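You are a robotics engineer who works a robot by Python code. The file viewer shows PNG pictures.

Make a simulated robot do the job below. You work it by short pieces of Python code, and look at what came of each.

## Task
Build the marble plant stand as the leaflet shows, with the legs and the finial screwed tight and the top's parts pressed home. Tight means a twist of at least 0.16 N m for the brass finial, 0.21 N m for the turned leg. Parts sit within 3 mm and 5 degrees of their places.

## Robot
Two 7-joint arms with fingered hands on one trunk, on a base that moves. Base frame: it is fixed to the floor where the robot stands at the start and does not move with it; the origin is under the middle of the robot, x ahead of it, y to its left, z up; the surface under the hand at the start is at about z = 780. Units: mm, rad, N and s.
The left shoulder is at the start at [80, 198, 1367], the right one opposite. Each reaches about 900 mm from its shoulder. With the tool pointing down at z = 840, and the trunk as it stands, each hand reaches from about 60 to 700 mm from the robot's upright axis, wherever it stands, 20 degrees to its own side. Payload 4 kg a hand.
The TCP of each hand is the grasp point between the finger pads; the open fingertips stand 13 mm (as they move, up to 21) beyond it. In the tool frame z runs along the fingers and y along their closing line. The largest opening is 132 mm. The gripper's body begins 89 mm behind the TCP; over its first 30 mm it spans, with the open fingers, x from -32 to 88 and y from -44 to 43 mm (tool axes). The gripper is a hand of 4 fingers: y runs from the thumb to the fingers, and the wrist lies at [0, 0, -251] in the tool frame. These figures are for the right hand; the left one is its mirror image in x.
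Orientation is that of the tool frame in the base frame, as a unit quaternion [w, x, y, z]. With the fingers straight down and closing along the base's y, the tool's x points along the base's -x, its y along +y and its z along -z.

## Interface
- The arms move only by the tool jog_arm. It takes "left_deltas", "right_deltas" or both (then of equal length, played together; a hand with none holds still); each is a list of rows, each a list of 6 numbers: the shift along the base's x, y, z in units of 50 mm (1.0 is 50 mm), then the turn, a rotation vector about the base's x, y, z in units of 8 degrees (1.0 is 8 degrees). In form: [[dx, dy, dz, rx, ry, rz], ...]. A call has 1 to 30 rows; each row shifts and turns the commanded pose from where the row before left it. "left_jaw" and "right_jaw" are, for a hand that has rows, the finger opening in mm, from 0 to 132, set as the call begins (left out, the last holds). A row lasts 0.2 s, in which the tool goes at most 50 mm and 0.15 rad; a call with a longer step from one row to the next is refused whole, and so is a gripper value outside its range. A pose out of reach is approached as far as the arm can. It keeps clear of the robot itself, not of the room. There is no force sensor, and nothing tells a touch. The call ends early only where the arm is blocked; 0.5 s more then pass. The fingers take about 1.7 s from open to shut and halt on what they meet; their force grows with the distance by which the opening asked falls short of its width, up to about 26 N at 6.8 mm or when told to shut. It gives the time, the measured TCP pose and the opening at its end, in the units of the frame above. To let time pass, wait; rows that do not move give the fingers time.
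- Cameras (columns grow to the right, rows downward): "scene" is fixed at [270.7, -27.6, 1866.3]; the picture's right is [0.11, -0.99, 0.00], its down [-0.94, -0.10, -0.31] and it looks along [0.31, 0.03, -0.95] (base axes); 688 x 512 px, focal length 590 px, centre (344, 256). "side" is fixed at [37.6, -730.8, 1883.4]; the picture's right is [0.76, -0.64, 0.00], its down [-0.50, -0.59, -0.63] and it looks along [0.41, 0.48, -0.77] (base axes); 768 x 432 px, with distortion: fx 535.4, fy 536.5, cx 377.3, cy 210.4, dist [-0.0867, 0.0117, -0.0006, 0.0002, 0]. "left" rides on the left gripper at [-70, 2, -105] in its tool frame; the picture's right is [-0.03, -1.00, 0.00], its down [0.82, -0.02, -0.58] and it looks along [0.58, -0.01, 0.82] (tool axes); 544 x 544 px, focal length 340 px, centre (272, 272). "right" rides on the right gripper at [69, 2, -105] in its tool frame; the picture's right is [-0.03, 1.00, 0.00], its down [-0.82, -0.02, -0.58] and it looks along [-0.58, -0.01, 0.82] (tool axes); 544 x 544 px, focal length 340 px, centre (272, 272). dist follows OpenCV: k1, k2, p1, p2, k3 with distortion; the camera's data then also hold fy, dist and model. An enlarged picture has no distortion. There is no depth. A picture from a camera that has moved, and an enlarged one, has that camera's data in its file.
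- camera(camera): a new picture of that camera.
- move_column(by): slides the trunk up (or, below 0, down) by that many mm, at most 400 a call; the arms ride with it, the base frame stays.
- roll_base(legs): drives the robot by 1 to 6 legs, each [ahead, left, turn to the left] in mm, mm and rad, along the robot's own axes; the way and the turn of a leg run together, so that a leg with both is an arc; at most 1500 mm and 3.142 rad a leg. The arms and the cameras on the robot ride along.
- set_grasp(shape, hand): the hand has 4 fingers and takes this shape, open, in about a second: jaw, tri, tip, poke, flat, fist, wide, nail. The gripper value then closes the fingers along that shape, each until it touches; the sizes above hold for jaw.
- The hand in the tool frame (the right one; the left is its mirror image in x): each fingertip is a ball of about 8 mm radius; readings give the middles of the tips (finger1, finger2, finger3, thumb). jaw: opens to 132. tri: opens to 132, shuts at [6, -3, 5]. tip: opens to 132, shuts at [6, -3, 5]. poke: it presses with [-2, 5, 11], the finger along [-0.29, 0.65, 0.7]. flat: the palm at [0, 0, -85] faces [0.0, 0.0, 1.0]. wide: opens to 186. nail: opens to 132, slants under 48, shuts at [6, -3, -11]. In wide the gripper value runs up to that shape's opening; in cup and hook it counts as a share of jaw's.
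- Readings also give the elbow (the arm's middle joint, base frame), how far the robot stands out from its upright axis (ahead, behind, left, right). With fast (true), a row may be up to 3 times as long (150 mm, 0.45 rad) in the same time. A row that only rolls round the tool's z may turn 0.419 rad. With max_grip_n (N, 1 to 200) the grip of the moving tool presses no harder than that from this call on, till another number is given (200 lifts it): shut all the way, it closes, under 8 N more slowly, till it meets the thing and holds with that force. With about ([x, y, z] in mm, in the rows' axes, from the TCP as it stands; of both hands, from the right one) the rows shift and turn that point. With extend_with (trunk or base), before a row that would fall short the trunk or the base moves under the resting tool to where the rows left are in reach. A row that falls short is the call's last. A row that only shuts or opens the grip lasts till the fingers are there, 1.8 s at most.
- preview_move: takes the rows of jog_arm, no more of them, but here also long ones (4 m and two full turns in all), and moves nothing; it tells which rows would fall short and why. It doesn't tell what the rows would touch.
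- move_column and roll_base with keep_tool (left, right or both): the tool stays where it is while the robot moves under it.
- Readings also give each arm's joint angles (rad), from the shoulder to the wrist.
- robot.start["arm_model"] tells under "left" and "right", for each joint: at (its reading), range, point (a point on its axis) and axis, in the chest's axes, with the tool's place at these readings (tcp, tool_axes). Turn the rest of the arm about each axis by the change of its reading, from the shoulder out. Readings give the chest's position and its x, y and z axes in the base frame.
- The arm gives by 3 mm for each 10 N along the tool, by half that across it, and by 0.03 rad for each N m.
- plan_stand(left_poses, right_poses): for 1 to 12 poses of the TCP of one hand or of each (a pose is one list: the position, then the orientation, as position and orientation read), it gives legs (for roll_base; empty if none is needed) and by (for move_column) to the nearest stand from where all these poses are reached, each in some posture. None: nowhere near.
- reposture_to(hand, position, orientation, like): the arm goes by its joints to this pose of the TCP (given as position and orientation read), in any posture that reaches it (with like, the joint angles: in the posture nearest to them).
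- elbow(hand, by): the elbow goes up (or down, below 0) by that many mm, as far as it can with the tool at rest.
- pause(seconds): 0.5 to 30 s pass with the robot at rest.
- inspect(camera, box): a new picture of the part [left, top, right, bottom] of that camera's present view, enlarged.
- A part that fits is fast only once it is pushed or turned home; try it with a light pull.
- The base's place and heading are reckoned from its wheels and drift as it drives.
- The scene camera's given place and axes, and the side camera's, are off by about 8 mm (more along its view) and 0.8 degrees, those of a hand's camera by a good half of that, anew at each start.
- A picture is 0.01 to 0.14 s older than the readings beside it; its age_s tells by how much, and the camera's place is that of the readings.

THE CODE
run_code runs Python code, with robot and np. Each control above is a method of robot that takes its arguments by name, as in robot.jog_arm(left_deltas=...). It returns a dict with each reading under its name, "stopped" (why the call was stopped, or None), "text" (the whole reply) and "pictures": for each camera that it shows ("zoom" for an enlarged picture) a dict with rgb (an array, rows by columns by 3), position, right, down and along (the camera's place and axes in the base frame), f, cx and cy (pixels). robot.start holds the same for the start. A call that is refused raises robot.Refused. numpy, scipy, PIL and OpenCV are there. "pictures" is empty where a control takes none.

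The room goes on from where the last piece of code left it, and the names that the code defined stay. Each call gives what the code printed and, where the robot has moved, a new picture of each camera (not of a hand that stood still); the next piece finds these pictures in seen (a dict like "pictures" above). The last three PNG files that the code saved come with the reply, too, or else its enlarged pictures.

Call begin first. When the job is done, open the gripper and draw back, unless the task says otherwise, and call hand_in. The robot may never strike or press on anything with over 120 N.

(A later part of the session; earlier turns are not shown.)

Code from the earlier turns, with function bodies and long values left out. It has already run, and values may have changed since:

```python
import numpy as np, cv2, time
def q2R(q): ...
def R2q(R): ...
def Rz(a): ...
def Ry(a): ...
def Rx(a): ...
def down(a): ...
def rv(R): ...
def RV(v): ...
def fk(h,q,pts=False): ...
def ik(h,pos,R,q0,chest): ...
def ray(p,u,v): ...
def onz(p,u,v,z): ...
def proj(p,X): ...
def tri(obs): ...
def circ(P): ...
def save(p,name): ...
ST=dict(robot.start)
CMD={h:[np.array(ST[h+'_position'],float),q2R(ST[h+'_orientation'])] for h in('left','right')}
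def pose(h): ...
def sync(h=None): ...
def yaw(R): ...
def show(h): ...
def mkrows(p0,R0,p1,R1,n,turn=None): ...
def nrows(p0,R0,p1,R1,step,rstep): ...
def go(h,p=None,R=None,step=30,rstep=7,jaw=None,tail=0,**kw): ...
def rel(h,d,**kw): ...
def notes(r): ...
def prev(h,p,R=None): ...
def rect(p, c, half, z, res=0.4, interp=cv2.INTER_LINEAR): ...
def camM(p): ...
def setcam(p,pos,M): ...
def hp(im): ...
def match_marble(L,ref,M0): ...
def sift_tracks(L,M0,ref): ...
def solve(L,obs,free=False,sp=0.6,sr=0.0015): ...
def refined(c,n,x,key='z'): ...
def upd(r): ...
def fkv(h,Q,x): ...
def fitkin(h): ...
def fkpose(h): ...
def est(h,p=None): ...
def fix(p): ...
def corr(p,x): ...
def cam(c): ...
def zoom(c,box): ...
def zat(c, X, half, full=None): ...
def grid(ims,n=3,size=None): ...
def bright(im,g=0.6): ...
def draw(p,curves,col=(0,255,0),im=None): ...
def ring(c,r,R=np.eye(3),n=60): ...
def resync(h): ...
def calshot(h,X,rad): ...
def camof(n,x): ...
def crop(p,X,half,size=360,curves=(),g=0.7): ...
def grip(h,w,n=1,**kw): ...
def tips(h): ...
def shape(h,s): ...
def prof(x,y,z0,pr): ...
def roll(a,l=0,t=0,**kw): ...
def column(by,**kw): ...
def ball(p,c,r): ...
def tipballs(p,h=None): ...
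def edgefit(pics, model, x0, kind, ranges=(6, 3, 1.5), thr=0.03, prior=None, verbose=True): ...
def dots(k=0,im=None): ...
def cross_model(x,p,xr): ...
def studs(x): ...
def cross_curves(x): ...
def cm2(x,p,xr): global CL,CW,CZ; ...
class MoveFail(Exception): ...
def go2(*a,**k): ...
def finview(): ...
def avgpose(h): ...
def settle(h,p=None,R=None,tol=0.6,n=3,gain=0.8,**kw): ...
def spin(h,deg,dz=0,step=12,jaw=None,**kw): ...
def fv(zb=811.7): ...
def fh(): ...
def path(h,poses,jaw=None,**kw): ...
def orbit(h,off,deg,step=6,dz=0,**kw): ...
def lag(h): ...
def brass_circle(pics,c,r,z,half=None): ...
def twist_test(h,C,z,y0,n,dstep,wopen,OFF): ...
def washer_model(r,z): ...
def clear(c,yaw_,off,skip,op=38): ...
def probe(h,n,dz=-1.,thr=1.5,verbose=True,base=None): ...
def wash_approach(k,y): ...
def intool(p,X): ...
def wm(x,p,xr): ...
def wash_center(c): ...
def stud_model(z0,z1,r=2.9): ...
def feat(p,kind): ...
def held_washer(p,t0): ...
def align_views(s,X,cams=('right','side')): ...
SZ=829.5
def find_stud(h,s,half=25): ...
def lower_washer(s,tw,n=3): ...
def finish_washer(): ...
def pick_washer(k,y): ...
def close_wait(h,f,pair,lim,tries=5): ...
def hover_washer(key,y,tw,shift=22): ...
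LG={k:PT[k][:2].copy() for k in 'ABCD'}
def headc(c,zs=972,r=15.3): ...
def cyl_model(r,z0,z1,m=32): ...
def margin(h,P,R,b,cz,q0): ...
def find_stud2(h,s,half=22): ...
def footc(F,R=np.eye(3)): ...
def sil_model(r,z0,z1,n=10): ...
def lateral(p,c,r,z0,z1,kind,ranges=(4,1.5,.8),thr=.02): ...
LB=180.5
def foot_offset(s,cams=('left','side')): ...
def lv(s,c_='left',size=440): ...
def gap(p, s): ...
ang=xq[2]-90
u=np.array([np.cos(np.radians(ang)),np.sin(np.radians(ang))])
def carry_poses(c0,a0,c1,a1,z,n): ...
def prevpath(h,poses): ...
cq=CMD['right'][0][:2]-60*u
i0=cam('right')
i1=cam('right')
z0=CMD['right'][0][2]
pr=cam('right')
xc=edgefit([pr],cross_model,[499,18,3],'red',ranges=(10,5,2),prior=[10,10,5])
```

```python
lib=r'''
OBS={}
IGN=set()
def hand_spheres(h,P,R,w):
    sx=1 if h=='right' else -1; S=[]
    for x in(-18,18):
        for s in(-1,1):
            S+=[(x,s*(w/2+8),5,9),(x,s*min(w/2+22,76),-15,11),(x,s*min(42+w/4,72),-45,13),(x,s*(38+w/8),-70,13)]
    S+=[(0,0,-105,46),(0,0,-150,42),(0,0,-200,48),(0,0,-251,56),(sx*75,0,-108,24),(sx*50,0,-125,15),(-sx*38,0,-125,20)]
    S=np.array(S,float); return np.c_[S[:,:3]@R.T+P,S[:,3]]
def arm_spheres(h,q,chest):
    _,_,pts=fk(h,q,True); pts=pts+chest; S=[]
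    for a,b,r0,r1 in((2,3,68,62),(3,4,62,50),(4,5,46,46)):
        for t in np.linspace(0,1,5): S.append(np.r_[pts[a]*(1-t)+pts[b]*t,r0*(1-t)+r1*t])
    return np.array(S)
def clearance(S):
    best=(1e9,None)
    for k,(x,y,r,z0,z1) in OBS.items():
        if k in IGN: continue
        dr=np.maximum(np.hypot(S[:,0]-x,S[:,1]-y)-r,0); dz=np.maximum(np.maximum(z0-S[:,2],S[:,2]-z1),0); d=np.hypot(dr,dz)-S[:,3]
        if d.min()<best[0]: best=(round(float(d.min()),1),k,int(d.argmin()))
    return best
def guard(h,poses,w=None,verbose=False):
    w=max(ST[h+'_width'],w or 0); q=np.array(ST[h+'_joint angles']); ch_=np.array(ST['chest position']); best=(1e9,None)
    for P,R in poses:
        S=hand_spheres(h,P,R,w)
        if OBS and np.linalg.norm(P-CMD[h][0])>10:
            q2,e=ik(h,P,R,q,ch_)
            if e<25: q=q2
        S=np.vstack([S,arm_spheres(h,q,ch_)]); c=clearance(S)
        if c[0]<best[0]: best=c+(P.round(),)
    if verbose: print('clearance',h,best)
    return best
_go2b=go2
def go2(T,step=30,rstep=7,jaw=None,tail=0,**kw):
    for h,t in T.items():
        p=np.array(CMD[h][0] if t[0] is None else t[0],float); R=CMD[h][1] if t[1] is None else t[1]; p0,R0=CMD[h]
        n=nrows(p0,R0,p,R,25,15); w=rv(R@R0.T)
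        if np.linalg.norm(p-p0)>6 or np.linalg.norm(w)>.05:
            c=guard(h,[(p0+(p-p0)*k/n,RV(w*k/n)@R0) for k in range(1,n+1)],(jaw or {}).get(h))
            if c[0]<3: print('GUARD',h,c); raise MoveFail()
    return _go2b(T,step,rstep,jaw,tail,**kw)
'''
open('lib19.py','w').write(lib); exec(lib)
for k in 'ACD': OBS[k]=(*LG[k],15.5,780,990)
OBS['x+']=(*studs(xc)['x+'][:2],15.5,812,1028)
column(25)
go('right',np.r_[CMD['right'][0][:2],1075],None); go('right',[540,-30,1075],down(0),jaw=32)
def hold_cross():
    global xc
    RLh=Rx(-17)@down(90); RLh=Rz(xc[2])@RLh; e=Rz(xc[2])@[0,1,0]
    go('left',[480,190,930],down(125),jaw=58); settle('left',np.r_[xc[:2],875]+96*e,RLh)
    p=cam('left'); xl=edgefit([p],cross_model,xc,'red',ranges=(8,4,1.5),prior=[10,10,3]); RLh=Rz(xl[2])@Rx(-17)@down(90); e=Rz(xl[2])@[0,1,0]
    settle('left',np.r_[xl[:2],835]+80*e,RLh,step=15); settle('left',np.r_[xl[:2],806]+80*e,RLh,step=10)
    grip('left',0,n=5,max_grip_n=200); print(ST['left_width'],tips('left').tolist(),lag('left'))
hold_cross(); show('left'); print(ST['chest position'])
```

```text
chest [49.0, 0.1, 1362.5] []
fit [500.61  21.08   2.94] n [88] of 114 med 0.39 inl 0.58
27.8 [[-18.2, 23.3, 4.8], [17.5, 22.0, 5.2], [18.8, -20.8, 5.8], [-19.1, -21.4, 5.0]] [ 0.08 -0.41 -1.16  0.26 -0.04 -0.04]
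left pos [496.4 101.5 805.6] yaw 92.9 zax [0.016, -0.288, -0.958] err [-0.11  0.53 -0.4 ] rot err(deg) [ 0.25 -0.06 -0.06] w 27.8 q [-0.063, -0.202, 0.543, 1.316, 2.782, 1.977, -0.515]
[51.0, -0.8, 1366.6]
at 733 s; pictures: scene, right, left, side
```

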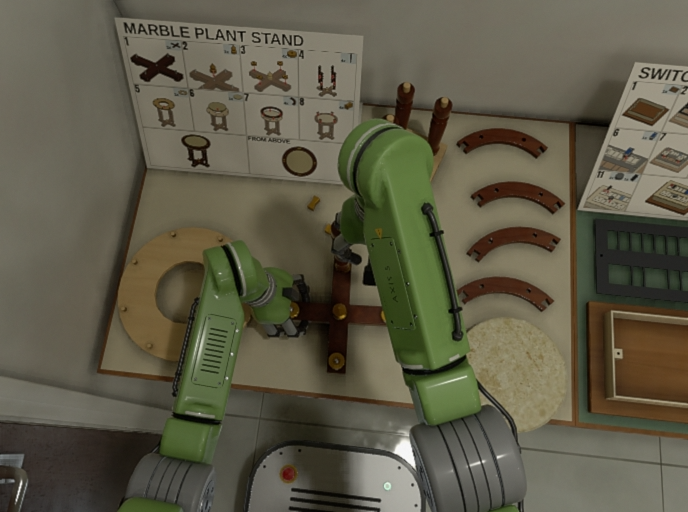

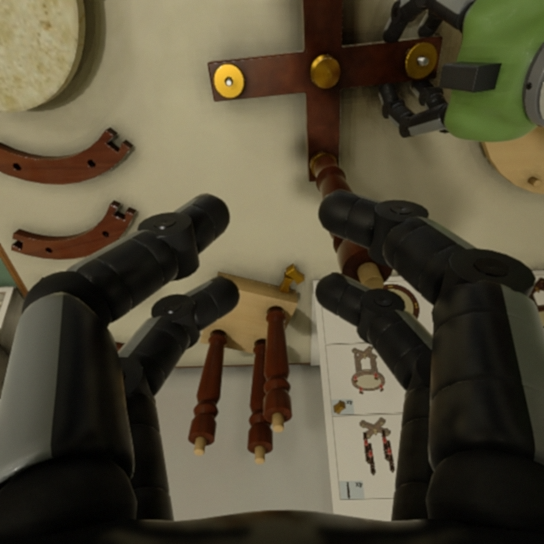

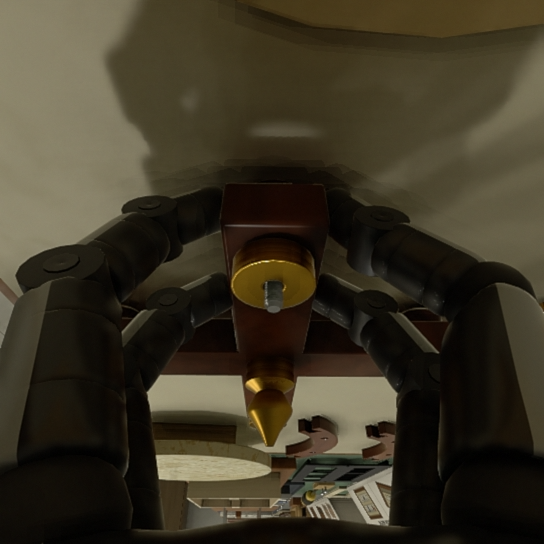

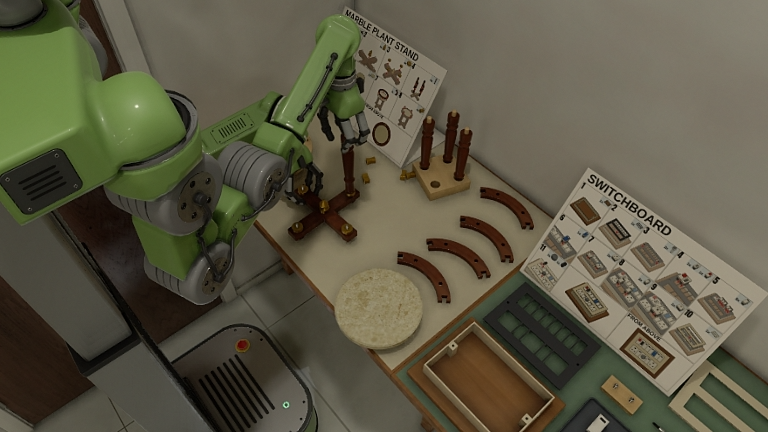

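```python
def find_head(h,c,zs,yaws=(20,200),dzc=40):
    Z=[]
    for y in yaws:
        cur=yaw(CMD[h][1]); 
        go(h,np.r_[c,zs+dzc],None); goyaw(h,y); settle(h,n=1); Z.append(zat(h,[*c,zs+5],35))
    x=edgefit(Z,cyl_model(6,zs,zs+13.5),[*c,0],'light',ranges=(5,2,1),thr=.05,prior=[10,10,6]); return x[:2],zs+x[2],dots(1)
def curyaw(h):
    y=yaw(CMD[h][1]); q=ST[h+'_joint angles']
    g=(np.degrees(0.45-q[6]-q[0]*0.9)+10 if h=='right' else 180+np.degrees(q[6]-0.45+q[0]*0.9))
    return y+360*round((g-y)/360)
def goyaw(h,y,step=20):
    d=y-curyaw(h)
    if abs(d)>.01: spin(h,d,step=step)
print(curyaw('right'),ST['right_joint angles'])
c,zs,i0=find_head('right',studs(xc)['x+'][:2],1013.)
print(c,zs,curyaw('right'),ST['right_joint angles'])
IGN.add('x+')
def stroke(h,c,zs,y0=215,y1=-95,f=14,parts=2):
    goyaw(h,y0); settle(h,np.r_[c,zs-7.5],down(y0),step=8,n=2)
    grip(h,0,n=3,max_grip_n=f); l0=lag(h); L=[]
    for k in range(parts):
        spin(h,(y1-y0)/parts,-abs(y1-y0)/360/parts); L.append(lag(h))
    print('lag0',l0,'end',L[-1],'yawlags',np.array(L)[:,5],'tips',tips(h)[:,1],'other',lag('left' if h=='right' else 'right'))
    grip(h,32,n=1,max_grip_n=200)
ims=[lv(c,'side',400)]
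for k in range(2):
    stroke('right',c,zs); zs-=.86; ims.append(lv(c,'side',400))
save(grid([cv2.resize(i0,(400,400))]+ims,4),'a.png')
```

```text
0.0 [-0.387, -0.098, 1.653, 0.443, 2.032, 2.662, 0.846]
fit [588.39  24.79   2.25] n [32, 32] of 32 med 0.06 inl 0.93
[588.39  24.79] 1015.2471540958071 199.99999999999997 [-0.452, 0.255, 1.379, 0.234, 2.251, 2.377, -2.36]
lag0 [-0.15 -0.59 -0.23 -0.05 -0.05  0.15] end [-0.86 -1.18 -0.06  0.07 -0.21  0.15] yawlags [-0.14  0.15] tips [ 9.   5.6 -8.6 -8.7] other [-0.38  0.73 -0.18  0.29 -0.25 -0.07]
lag0 [ 0.85 -0.44 -1.58 -0.   -0.12  0.16] end [0.7  0.48 0.56 0.17 0.27 0.08] yawlags [0.08 0.08] tips [ 9.1  7.6 -9.7 -7.3] other [ 0.93  0.11 -0.27  0.18 -0.12  0.16]
at 768 s; pictures: scene, right, side, a.png
```

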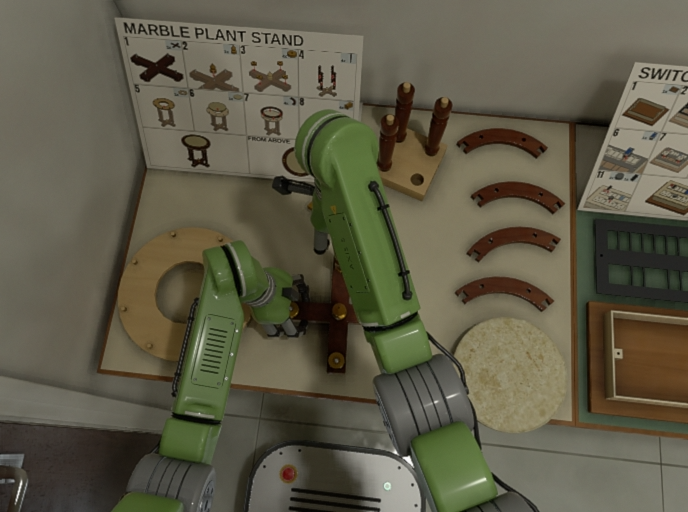

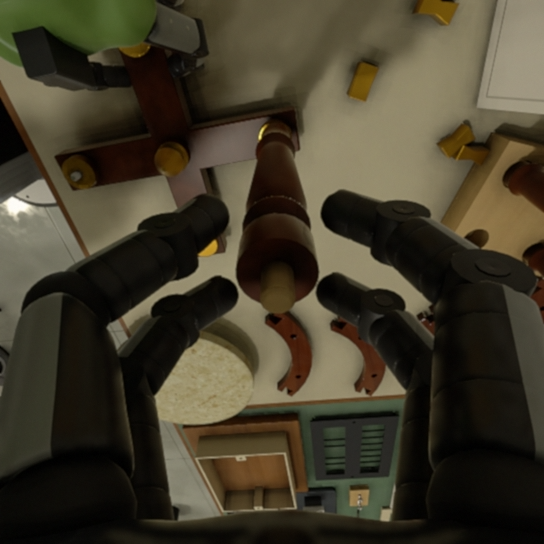

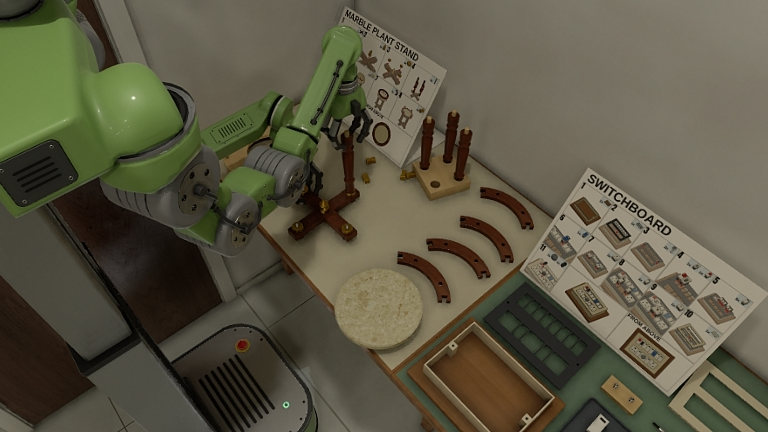

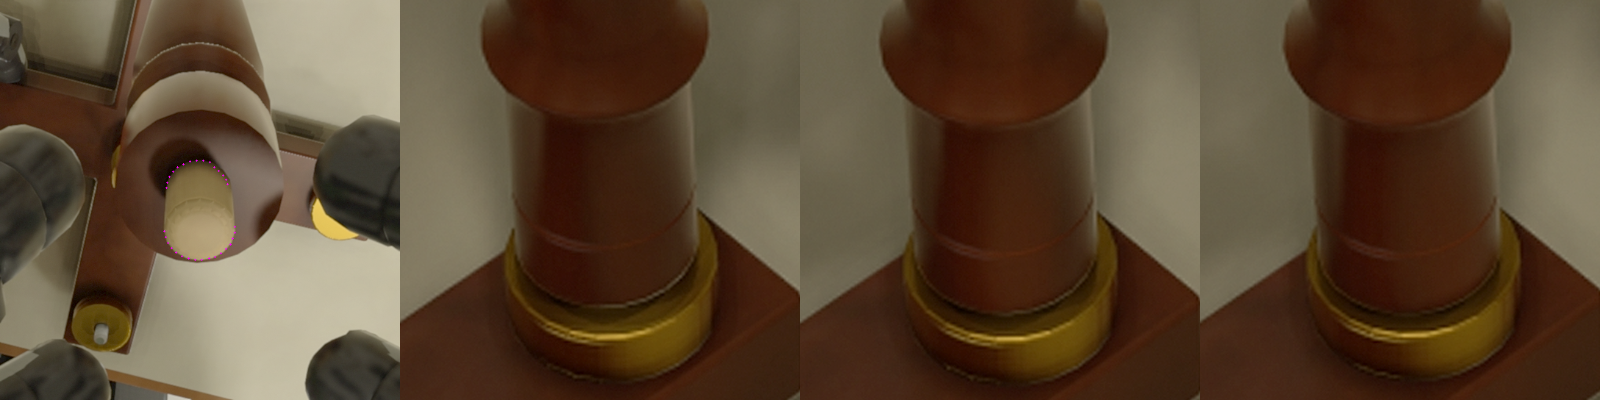

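```python
def stroke(h,c,zs,y0=215,y1=-95,f=14,parts=5,stop=0.6):
    goyaw(h,y0); settle(h,np.r_[c,zs-7.5],down(y0),step=8,n=2)
    grip(h,0,n=3,max_grip_n=f); l0=lag(h); L=[]; A=[]; seated=False
    for k in range(parts):
        spin(h,(y1-y0)/parts,-abs(y1-y0)/360/parts); L.append(lag(h)); T_=tips(h)[:,1]; A.append((T_[0]-T_[2])-(T_[1]-T_[3]))
        if abs(A[-1])>9 or L[-1][5]>stop: seated=True; break
    print('yawlags',np.array(L)[:,5],'asym',np.array(A),'end',L[-1][:3],'other',lag('left' if h=='right' else 'right')[[0,1,2,5]],'SEATED' if seated else '')
    grip(h,32,n=1,max_grip_n=200); return seated
ims=[]
for k in range(3):
    st=stroke('right',c,zs); zs-=.8; ims.append(lv(c,'side',400))
    if st: break
save(grid(ims,4),'a.png')
```

```text
yawlags [-0.32 -0.47 -0.25 -0.3  -0.45] asym [1.8 0.3 0.9 0.9 1.9] end [-0.54  0.59  0.14] other [-0.46  0.54  0.19  0.09] 
yawlags [-0.03  0.07  0.01  0.27  0.72] asym [-0.9 -0.3 -0.3 -1.5 -4.7] end [-0.48 -1.36  0.96] other [-0.08  0.28  0.15 -0.24] SEATED
at 803 s; pictures: scene, side, a.png
```

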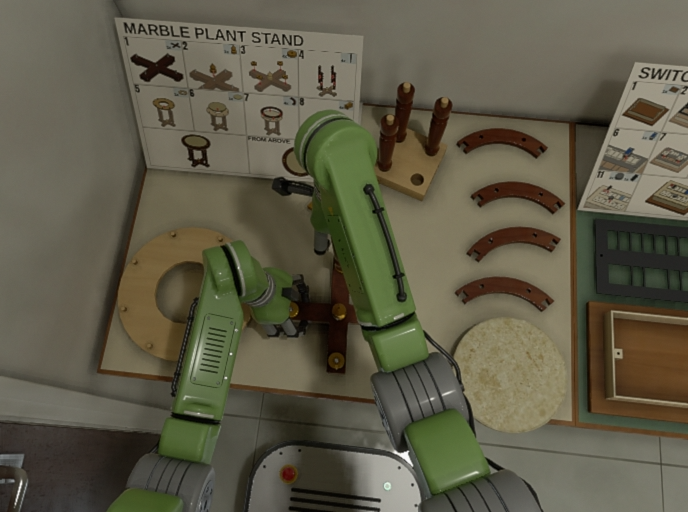

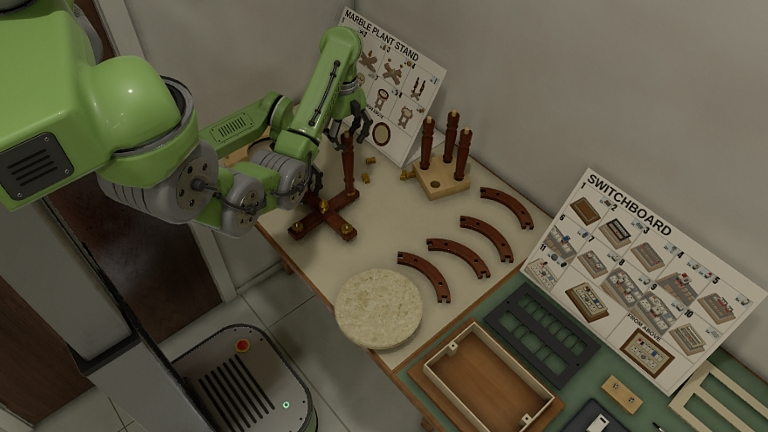

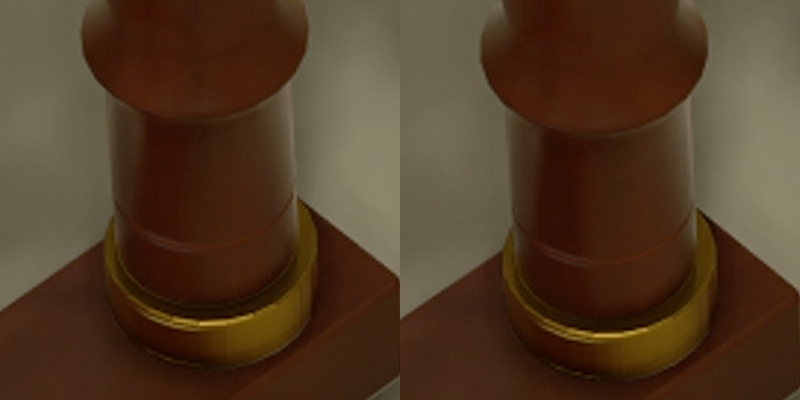

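```python
def tighten(h,c,zs,y0=100,n=6,d=10,f=200):
    goyaw(h,y0+15); settle(h,np.r_[c,zs-7.5],down(y0+15),step=8,n=2); spin(h,-15)
    ref=[]
    for k in range(n): spin(h,-d); ref.append(lag(h))
    spin(h,n*d+15); spin(h,-15); o='left' if h=='right' else 'right'; o0=lag(o)
    grip(h,0,n=4,max_grip_n=f); M=[]
    for k in range(n):
        spin(h,-d); l=lag(h)-ref[k]; M.append(np.radians(l[5])/.03); print(l,'M %.2f'%M[-1],tips(h)[:,1],'other',(lag(o)-o0))
        if M[-1]>.75: break
    grip(h,32,n=1,max_grip_n=200); return M
print(ST['right_joint angles'],ST['right_elbow'],ST['chest position'])
z=zat('right',[*c,zs+5],35); x=edgefit([z],cyl_model(6,zs,zs+13.5),c,'light',ranges=(4,2,1),thr=.05); print(zs)
M=tighten('right',(c+x)/2,zs); save(lv(c,'side',400),'a.png')
```

```text
[-0.456, 0.522, 0.236, 1.302, 1.827, 2.876, 2.365] [329.0, -93.9, 1145.3] [49.6, 0.5, 1389.0]
fit [589.1  26.1] n [25] of 32 med 0.15 inl 0.92
1011.9271540958072
[-0.18 -0.42 -1.12 -0.22 -0.03  0.72] M 0.42 [ 6.4  7.4 -9.4 -3.6] other [ 1.48  0.28  1.24  0.04 -0.04 -0.14]
[ 0.45 -0.27 -1.36 -0.04 -0.1   0.83] M 0.48 [ 6.4  7.4 -9.4 -3.6] other [ 1.3   0.31  1.27  0.02 -0.02 -0.23]
[ 1.19  0.27 -0.76 -0.33  0.    1.05] M 0.61 [ 6.4  7.4 -9.4 -3.6] other [ 1.34  0.31  1.4   0.03 -0.04 -0.26]
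[-0.08 -0.75 -0.85 -0.17  0.31  0.85] M 0.50 [ 6.4  7.4 -9.4 -4.1] other [ 1.8   0.47  1.52  0.08 -0.12 -0.31]
[-0.9  -0.92 -1.24 -0.02  0.12  1.13] M 0.66 [ 5.4  7.4 -9.4 -4.1] other [ 1.55  0.4   1.5   0.02 -0.15 -0.35]
[-1.06  0.04 -1.01  0.09  0.29  1.17] M 0.68 [ 5.4  7.4 -9.4 -4.1] other [ 1.84  0.51  1.31  0.05 -0.19 -0.42]
at 822 s; pictures: scene, right, side, a.png
```

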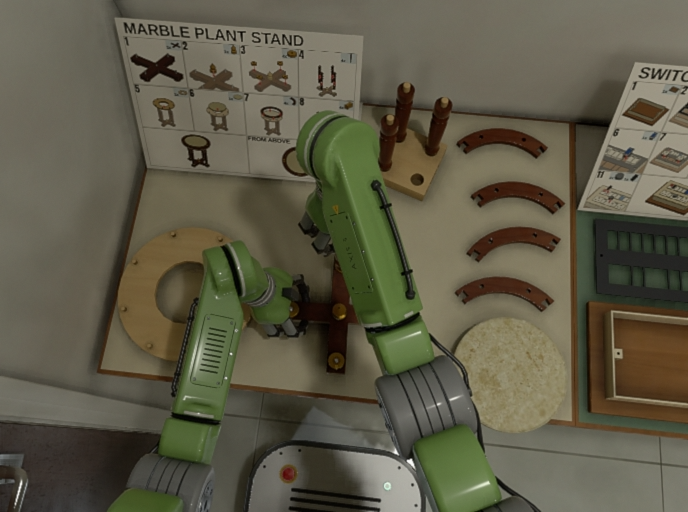

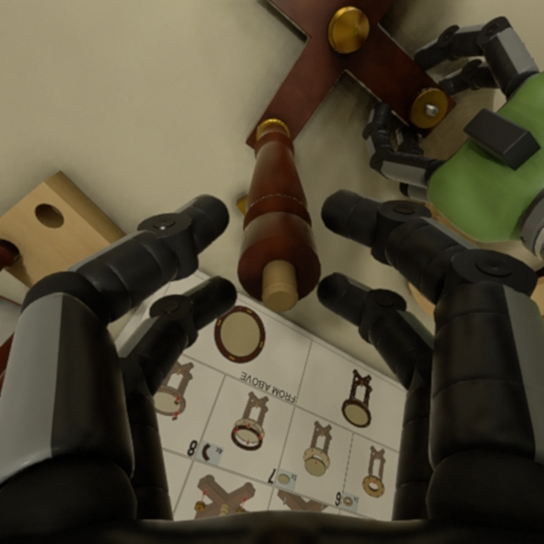

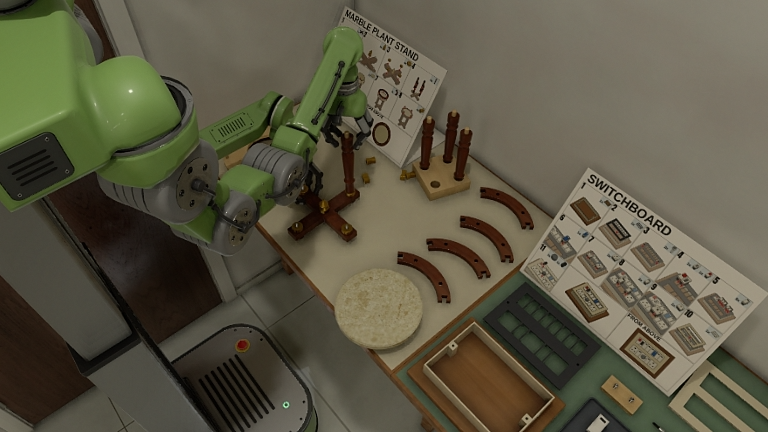

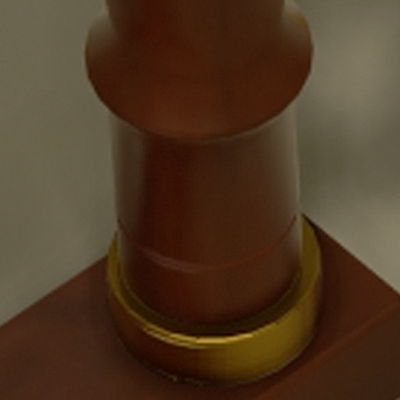

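```python
lib=r'''
_roll=roll
def roll(a,l=0,t=0,**kw):
    for h in CMD:
        S=np.vstack([hand_spheres(h,*est(h),ST[h+'_width']),arm_spheres(h,ST[h+'_joint angles'],np.array(ST['chest position']))])
        for k in np.linspace(0,1,8)[1:]:
            c=clearance(S+[a*k,l*k,0,0])
            if c[0]<15: print('GUARD roll',h,c); raise MoveFail()
    _roll(a,l,t,**kw)
'''
open('lib20.py','w').write(lib); exec(lib)
OBS['x+']=(*c,15.5,812,1026); ZS=1011.3
def release_cross():
    grip('left',58,n=2); rel('left',[0,20,70],step=12); go('left',[480,190,930],down(125)); go('left',[450,270,980],down(180))
def pick_leg(k,zs=975.):
    IGN.add(k); c=LG[k]
    go('right',np.r_[CMD['right'][0][:2],1075],None); goyaw('right',20); go('right',[*c,1075],None,jaw=30)
    c,zs,i0=find_head('right',c,zs,yaws=(70,-19)); LG[k]=c
    settle('right',[*c,zs+22],None,step=10); settle('right',[*c,zs-7.5],None,step=8)
    z=zat('right',[*c,zs],40); x=edgefit([z],cyl_model(6,zs,zs+13.5),c,'light',ranges=(3,1),thr=.05); t=intool(z,[*x,zs]); print('zs',zs,'in tool',t)
    d=CMD['right'][1]@np.r_[t[:2],0]; rel('right',d*.7)
    grip('right',0,n=4,max_grip_n=14); print(ST['right_width'],tips('right').tolist(),lag('right'))
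    rel('right',[0,0,10],step=4); rel('right',[0,0,40],step=8); print(ST['right_width'],tips('right').tolist(),lag('right'))
    OBS.pop(k); IGN.discard(k)
    return bright(zat('right',[*c,980],75))
rel('right',[0,0,70],step=12); IGN.clear(); release_cross()
go('right',[560,-110,1075],down(20)); roll(137)
i0=pick_leg('D'); save(i0,'a.png'); print(ST['right_elbow'],ST['chest position'])
```

```text
base [184.1, 0.9, 0.007] []
fit [801.8  -32.39   1.02] n [32, 32] of 32 med 0.06 inl 1.00
fit [801.01 -32.59] n [32] of 32 med 0.12 inl 1.00
zs 976.0196103879415 in tool [ 0.65 -0.16 -6.97]
3.9 [[18.2, 9.2, 4.1], [-18.5, 12.0, 3.8], [-17.7, -11.4, 4.7], [18.4, -3.9, 3.4]] [-0.21 -0.2  -0.26  0.25 -0.12  0.04]
3.7 [[17.6, 8.7, 3.9], [-18.1, 11.2, 4.7], [-17.8, -9.8, 3.8], [20.0, -4.1, 4.1]] [-0.83 -0.86 -1.72  0.24 -0.13  0.07]
[513.2, -122.4, 1189.8] [185.8, 0.3, 1385.4]
at 852 s; pictures: scene, right, left, side, a.png
```

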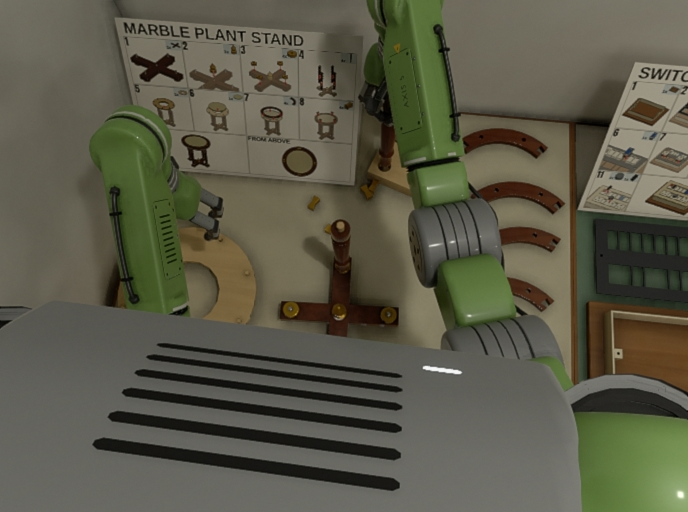

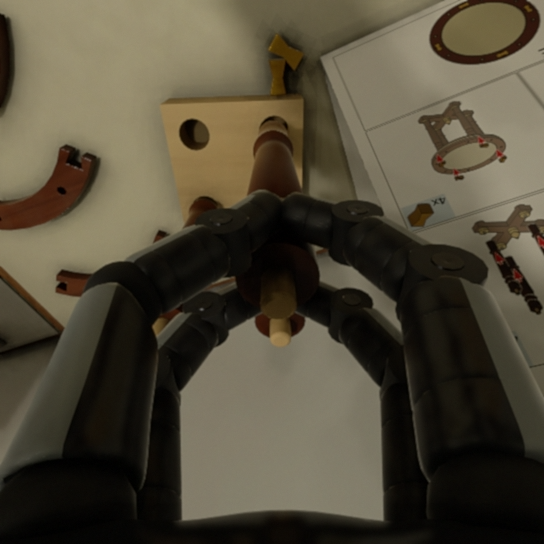

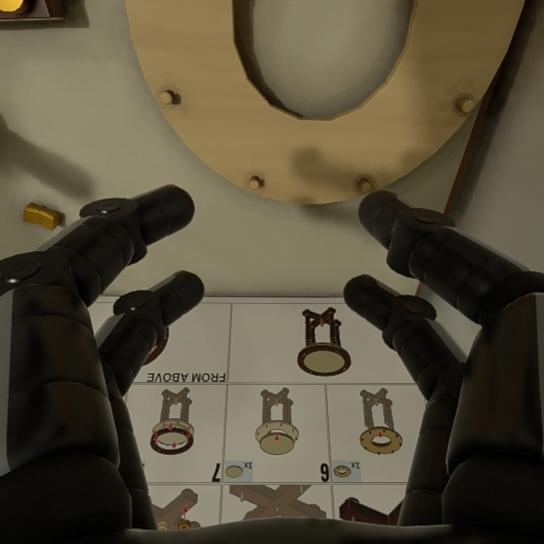

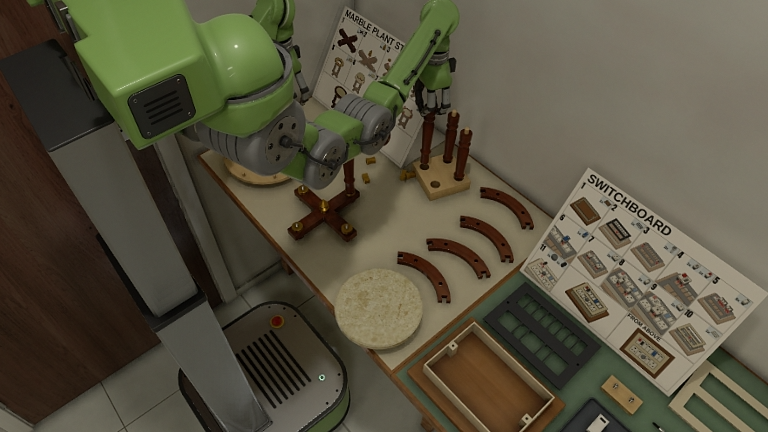

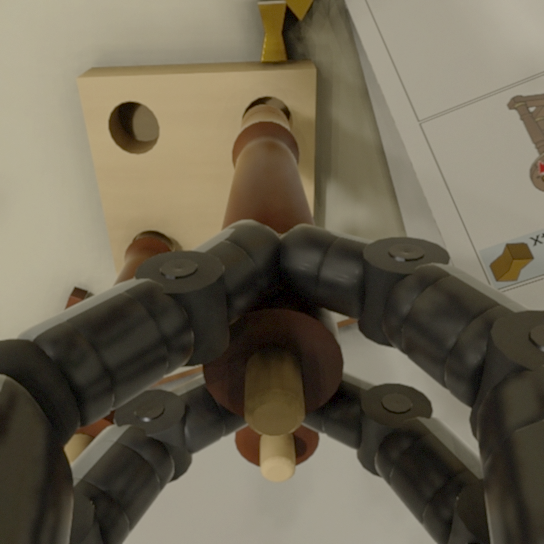

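```python
def foot_model(F,bead=37.,rb=14.6):
    def m(x,p,xr):
        d=p['position']-np.r_[xr[:2],F[2]]; a0=np.arctan2(d[1],d[0]); X=[];N=[];T=[]
        for r,z,aa in((11.8,0,np.linspace(-.9,.9,19)),(rb,bead,np.r_[np.linspace(-1.6,-1.15,6),np.linspace(1.15,1.6,6)])):
            for a in aa+a0:
                n=np.array([np.cos(a),np.sin(a),0]); X.append(np.r_[x[:2],F[2]+z]+r*n); N.append(n); T.append([-n[1],n[0],0])
        return np.array(X),np.array(N),np.array(T)
    return m
def find_foot(h,tf):
    P,R=est(h); z=zat(h,P+R@tf+[0,0,15],28); F=z['P']+z['R']@tf
    x=edgefit([z],foot_model(F),F[:2],'dark',ranges=(5,2,1),thr=.03,prior=[8,8]); t=intool(z,[*x,F[2]]); print('foot in tool',t)
    return np.r_[t[:2],tf[2]],dots()
go('right',[690,-135,1065],None,step=15); roll(-137)
hold_cross()
goyaw('right',215,step=12); R0=down(215); s=studs(xc)['y-'][:2]; fw=R0@[-1,0,0]
go('right',np.r_[s+38*fw[:2],1050],None,step=15); settle('right',np.r_[s+38*fw[:2],SZ+8+LB],R0,step=10)
tf,i1=find_foot('right',np.array([0,0,LB])); s1,i0=find_stud2('right',s)
save(grid([i0,i1]),'a.png')
```

```text
base [42.3, -0.6, 0.002] []
fit [499.14  22.02   3.3 ] n [86] of 114 med 0.37 inl 0.55
29.2 [[-18.8, 20.8, 5.6], [18.3, 21.2, 5.0], [18.5, -22.2, 5.1], [-18.4, -22.2, 4.8]] [-0.05 -0.01 -0.23  0.11 -0.08 -0.09]
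['right hand out of reach, approached as far as the arm can: row 20 (row 20: joint 3, 7 at its end (1 is at the shoulder); short by 1.0 mm and 0.157 rad)']
Traceback (most recent call last):
  File "code89", line 16, in <module>
    goyaw('right',215,step=12); R0=down(215); s=studs(xc)['y-'][:2]; fw=R0@[-1,0,0]
    ~~~~~^^^^^^^^^^^^^^^^^^^^^
  File "code85", line 14, in goyaw
    if abs(d)>.01: spin(h,d,step=step)
                   ~~~~^^^^^^^^^^^^^^^
MoveFail
at 872 s; pictures: scene, right, left, side
```

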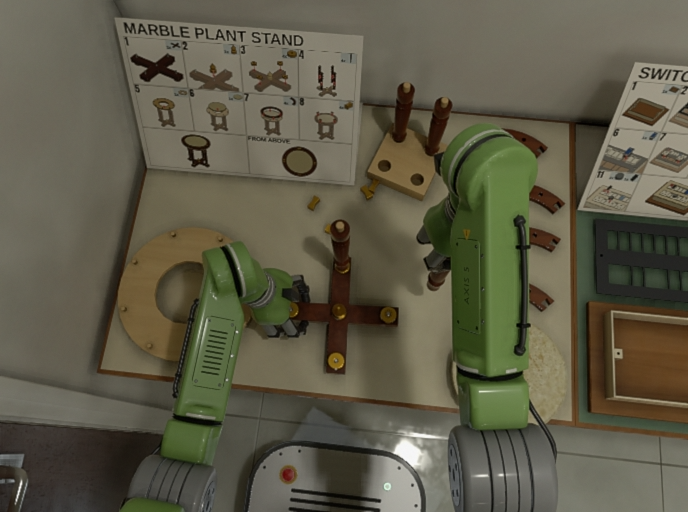

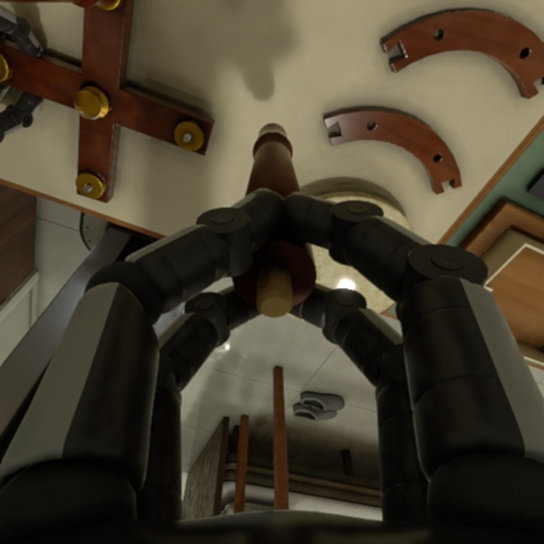

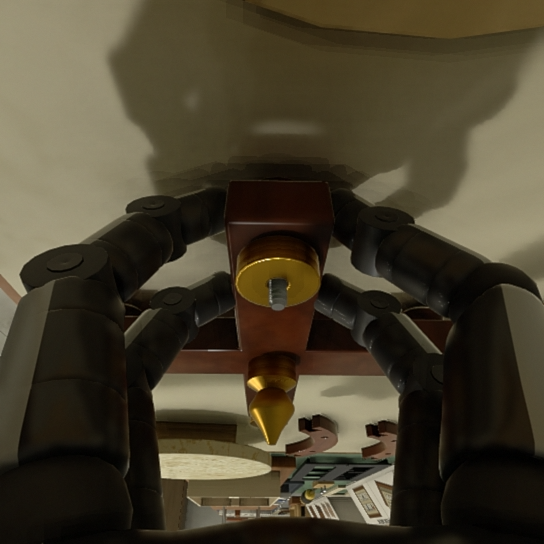

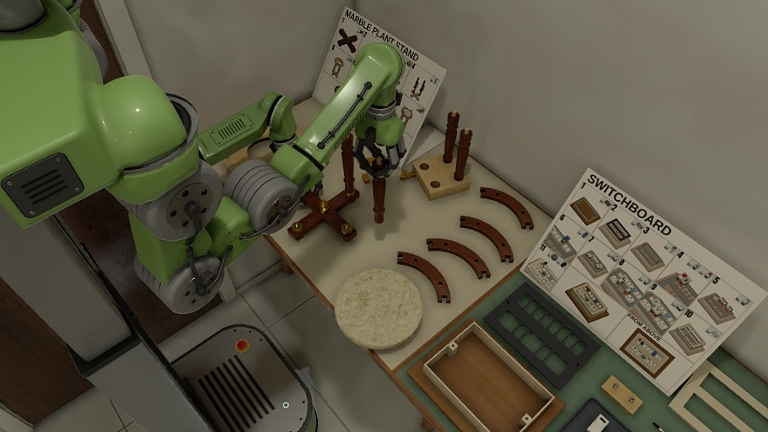

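```python
show('right'); go('right',None,down(195)); R0=down(195); s=studs(xc)['y-'][:2]; fw=R0@[-1,0,0]
go('right',np.r_[s+38*fw[:2],1050],None,step=15); settle('right',np.r_[s+38*fw[:2],SZ+8+LB],R0,step=10)
tf,i1=find_foot('right',np.array([0,0,LB])); s1,i0=find_stud2('right',s); show('right')
save(grid([i0,i1]),'a.png')
```

```text
right pos [ 552.3 -133.7 1064.3] yaw -154.2 zax [-0.002, -0.009, -1.0] err [0.11 0.69 0.82] rot err(deg) [-0.07  0.   -0.05] w 3.1 q [-0.148, -0.201, 1.686, 0.525, 1.988, 2.697, -3.019]
['right hand out of reach, approached as far as the arm can: row 5 (row 5: joint 3, 6 at its end (1 is at the shoulder); short by 16.0 mm and 0.0 rad)']
Traceback (most recent call last):
  File "code90", line 3, in <module>
    go('right',np.r_[s+38*fw[:2],1050],None,step=15); settle('right',np.r_[s+38*fw[:2],SZ+8+LB],R0,step=10)
    ~~^^^^^^^^^^^^^^^^^^^^^^^^^^^^^^^^^^^^^^^^^^^^^^
MoveFail
at 874 s; pictures: scene, right, side
```

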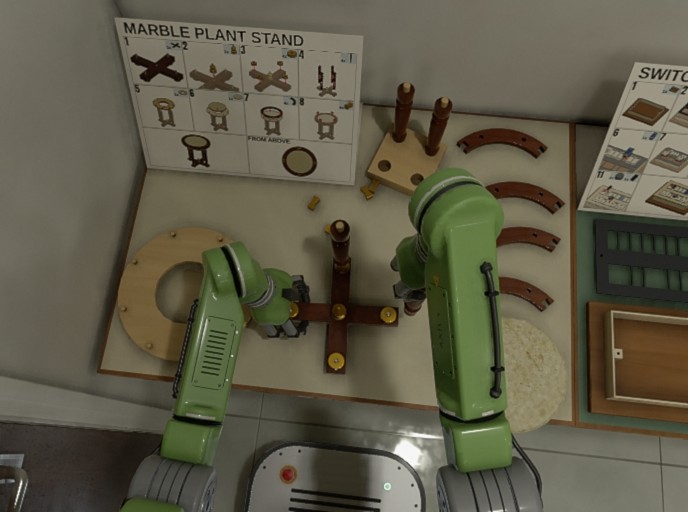

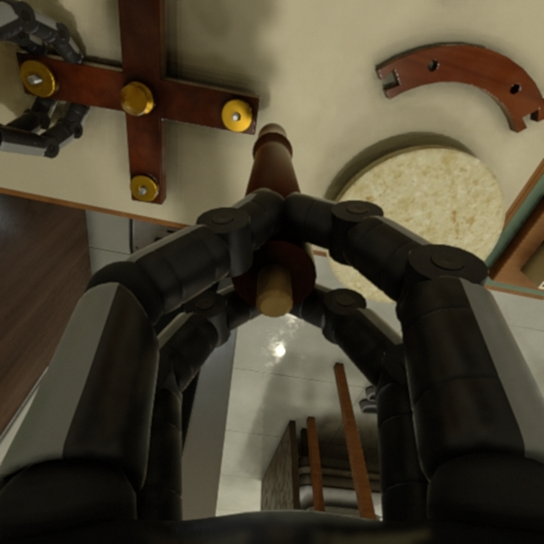

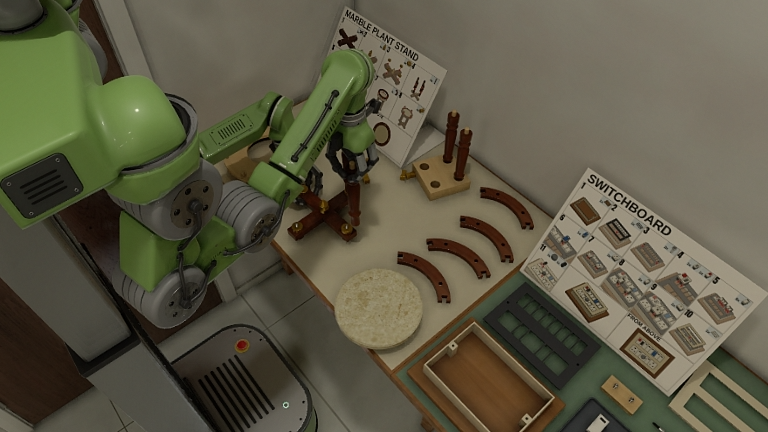

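```python
print(ST['chest position']); show('right')
go('right',np.r_[CMD['right'][0][:2],1022],R0,step=15)
print(prev('right',np.r_[s+38*fw[:2],SZ+8+LB]))
settle('right',np.r_[s+38*fw[:2],SZ+8+LB],R0,step=10)
tf,i1=find_foot('right',np.array([0,0,LB])); s1,i0=find_stud2('right',s); show('right')
save(grid([i0,i1]),'a.png')
```

```text
[47.8, 0.4, 1363.0]
right pos [ 505.5 -101.6 1056.1] yaw -164.7 zax [0.005, 0.007, -1.0] err [0.13 0.4  1.08] rot err(deg) [0.04 0.05 0.05] w 3.1 q [-0.241, -0.421, 1.679, 0.815, 1.834, 2.878, -2.901]
/1 every row is in reach
fit [467.86 -76.88] n [31] of 31 med 0.06 inl 0.97
foot in tool [ -0.86  -0.37 180.5 ]
fit [502.65 -66.3 ] n [25] of 25 med 0.11 inl 0.85
right pos [ 468.3  -76.3 1019.3] yaw -164.8 zax [0.003, -0.004, -1.0] err [-0.54  0.3   1.3 ] rot err(deg) [-0.21 -0.14  0.17] w 3.1 q [-0.34, -0.557, 1.576, 1.019, 1.918, 2.78, -2.714]
at 878 s; pictures: scene, right, side, a.png
```

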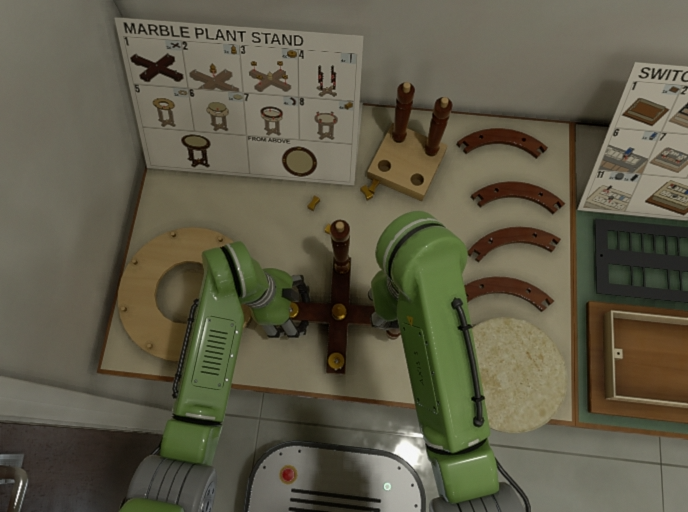

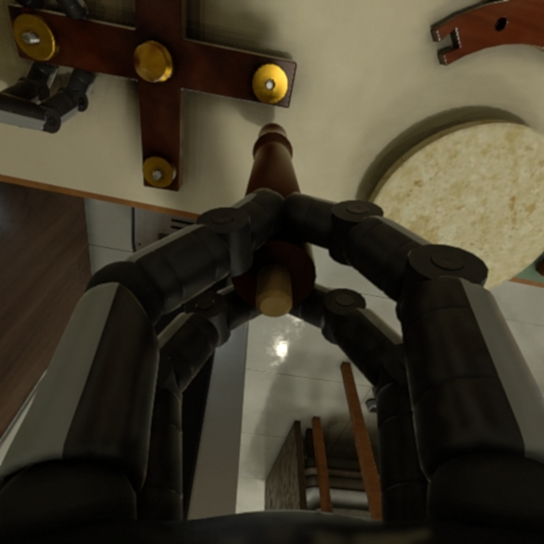

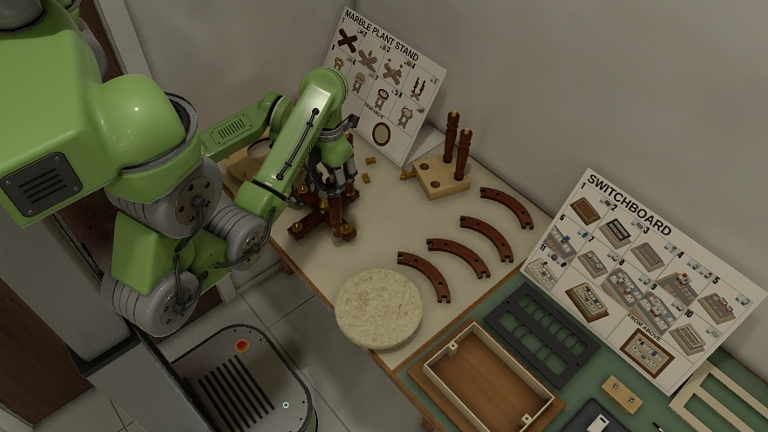

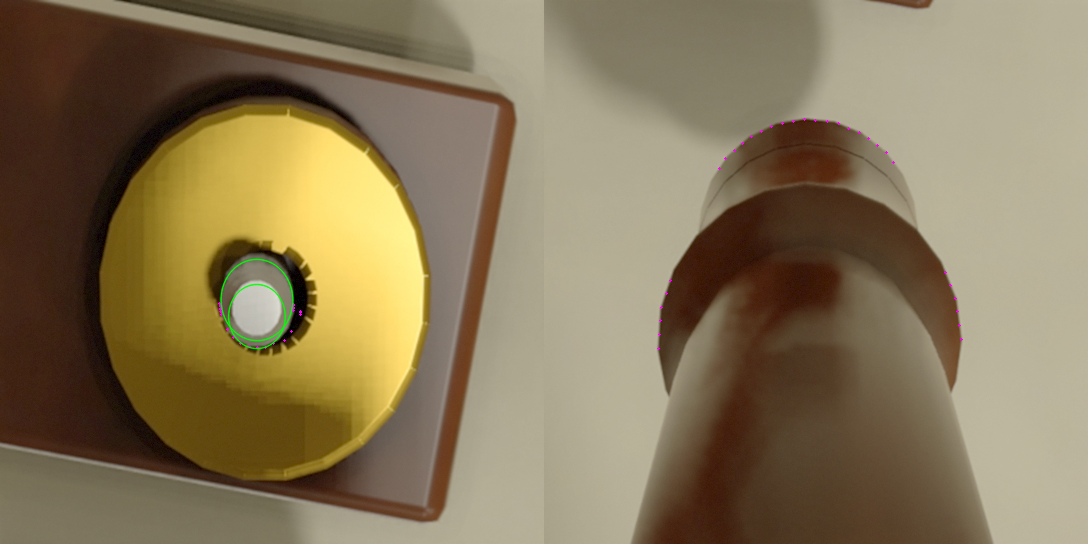

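```python
s1=s1-0.55*fw[:2]
def hover_leg(h,s,tf):
    R0=CMD[h][1]
    for i in range(4):
        if i==0: settle(h,np.r_[s,SZ+4]-R0@tf,R0,step=8,n=1)
        P,R=avgpose(h); e=(P+R@tf)[:2]-s; print('foot err',e,'tilt',R[:2,2]*180)
        if np.linalg.norm(e)<0.45: break
        rel(h,np.r_[-0.75*e,0])
hover_leg('right',s1,tf)
save(grid([lv(s1,'side'),lv(s1,'right'),lv(s1,'left')]),'a.png')
```

```text
foot err [-0.14 -0.08] tilt [ 0.15 -0.58]
at 880 s; pictures: scene, right, side, a.png
```

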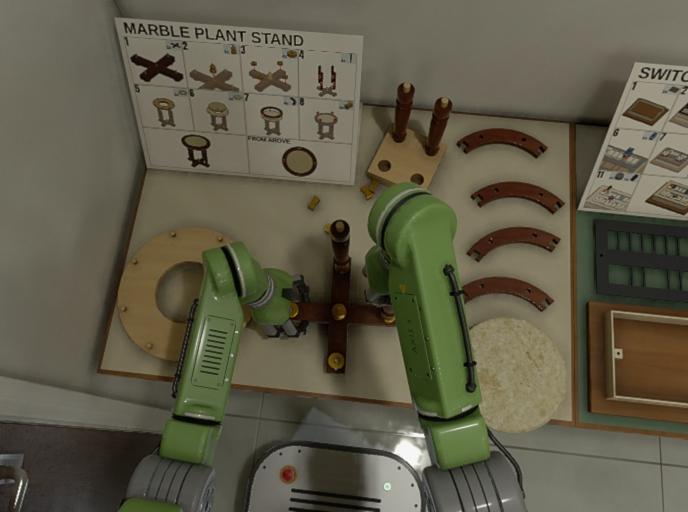

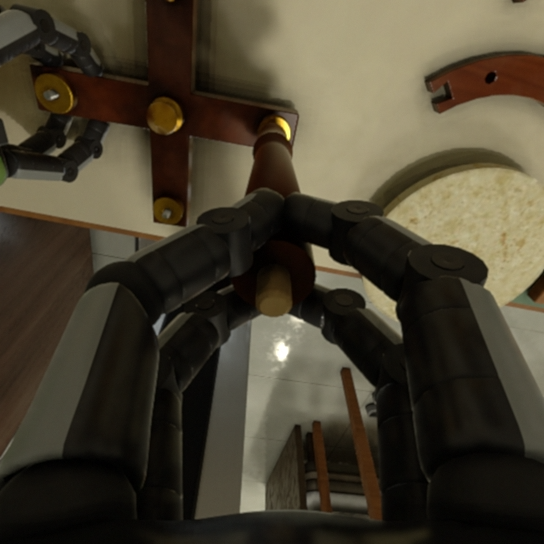

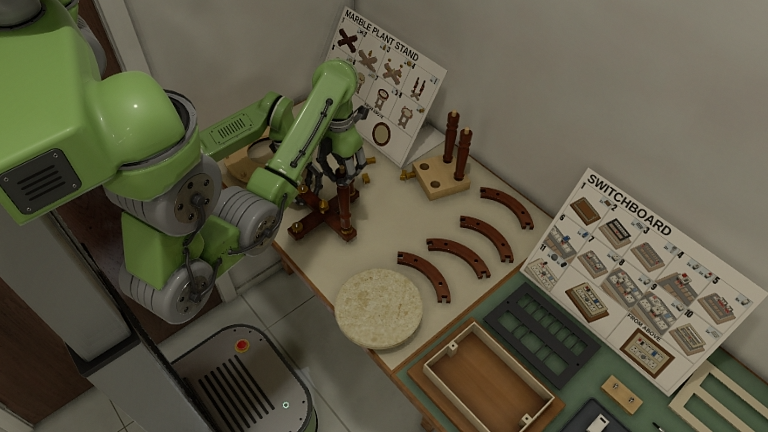

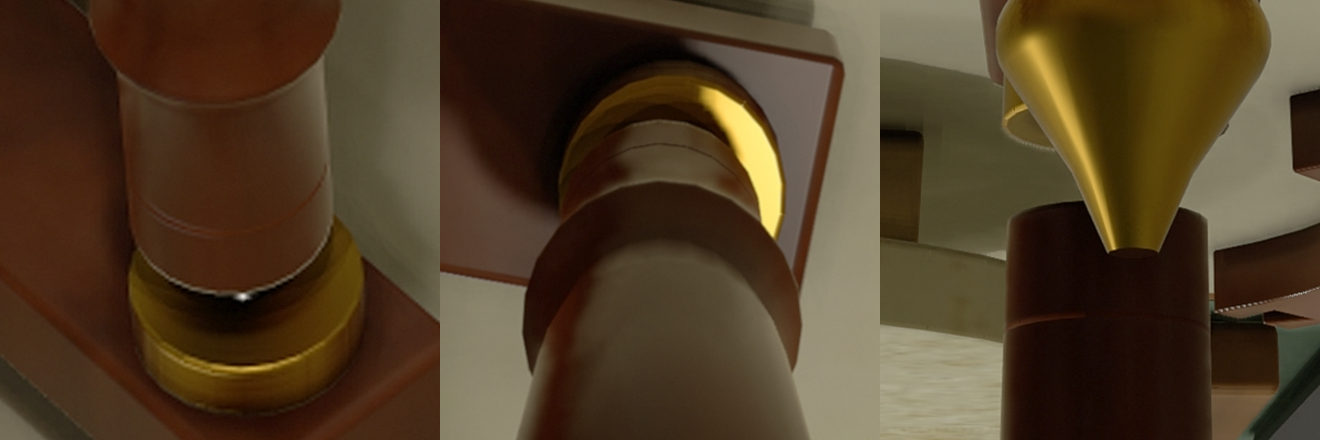

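```python
rel('right',[0.8,-0.1,0])
def lower_leg(h,zend=823.5):
    L=[]
    while CMD[h][0][2]-LB>zend+.2:
        rel(h,[0,0,-1]); l=lag(h); L.append(l[2])
        if len(L)>1 and L[-1]>1.8 and L[-2]>0.9: break
    print('foot cmd',round(CMD[h][0][2]-LB,1),np.round(L,1),l)
lower_leg('right')
save(grid([lv(s1,'side'),lv(s1,'right')]),'a.png')
```

```text
foot cmd 823.5 [ 0.  -0.2  0.1  0.  -0.3  0.4  0.1  0.9  0.7  1.2] [-0.41  0.47  1.24 -0.13 -0.12  0.16]
at 885 s; pictures: scene, right, side, a.png
```

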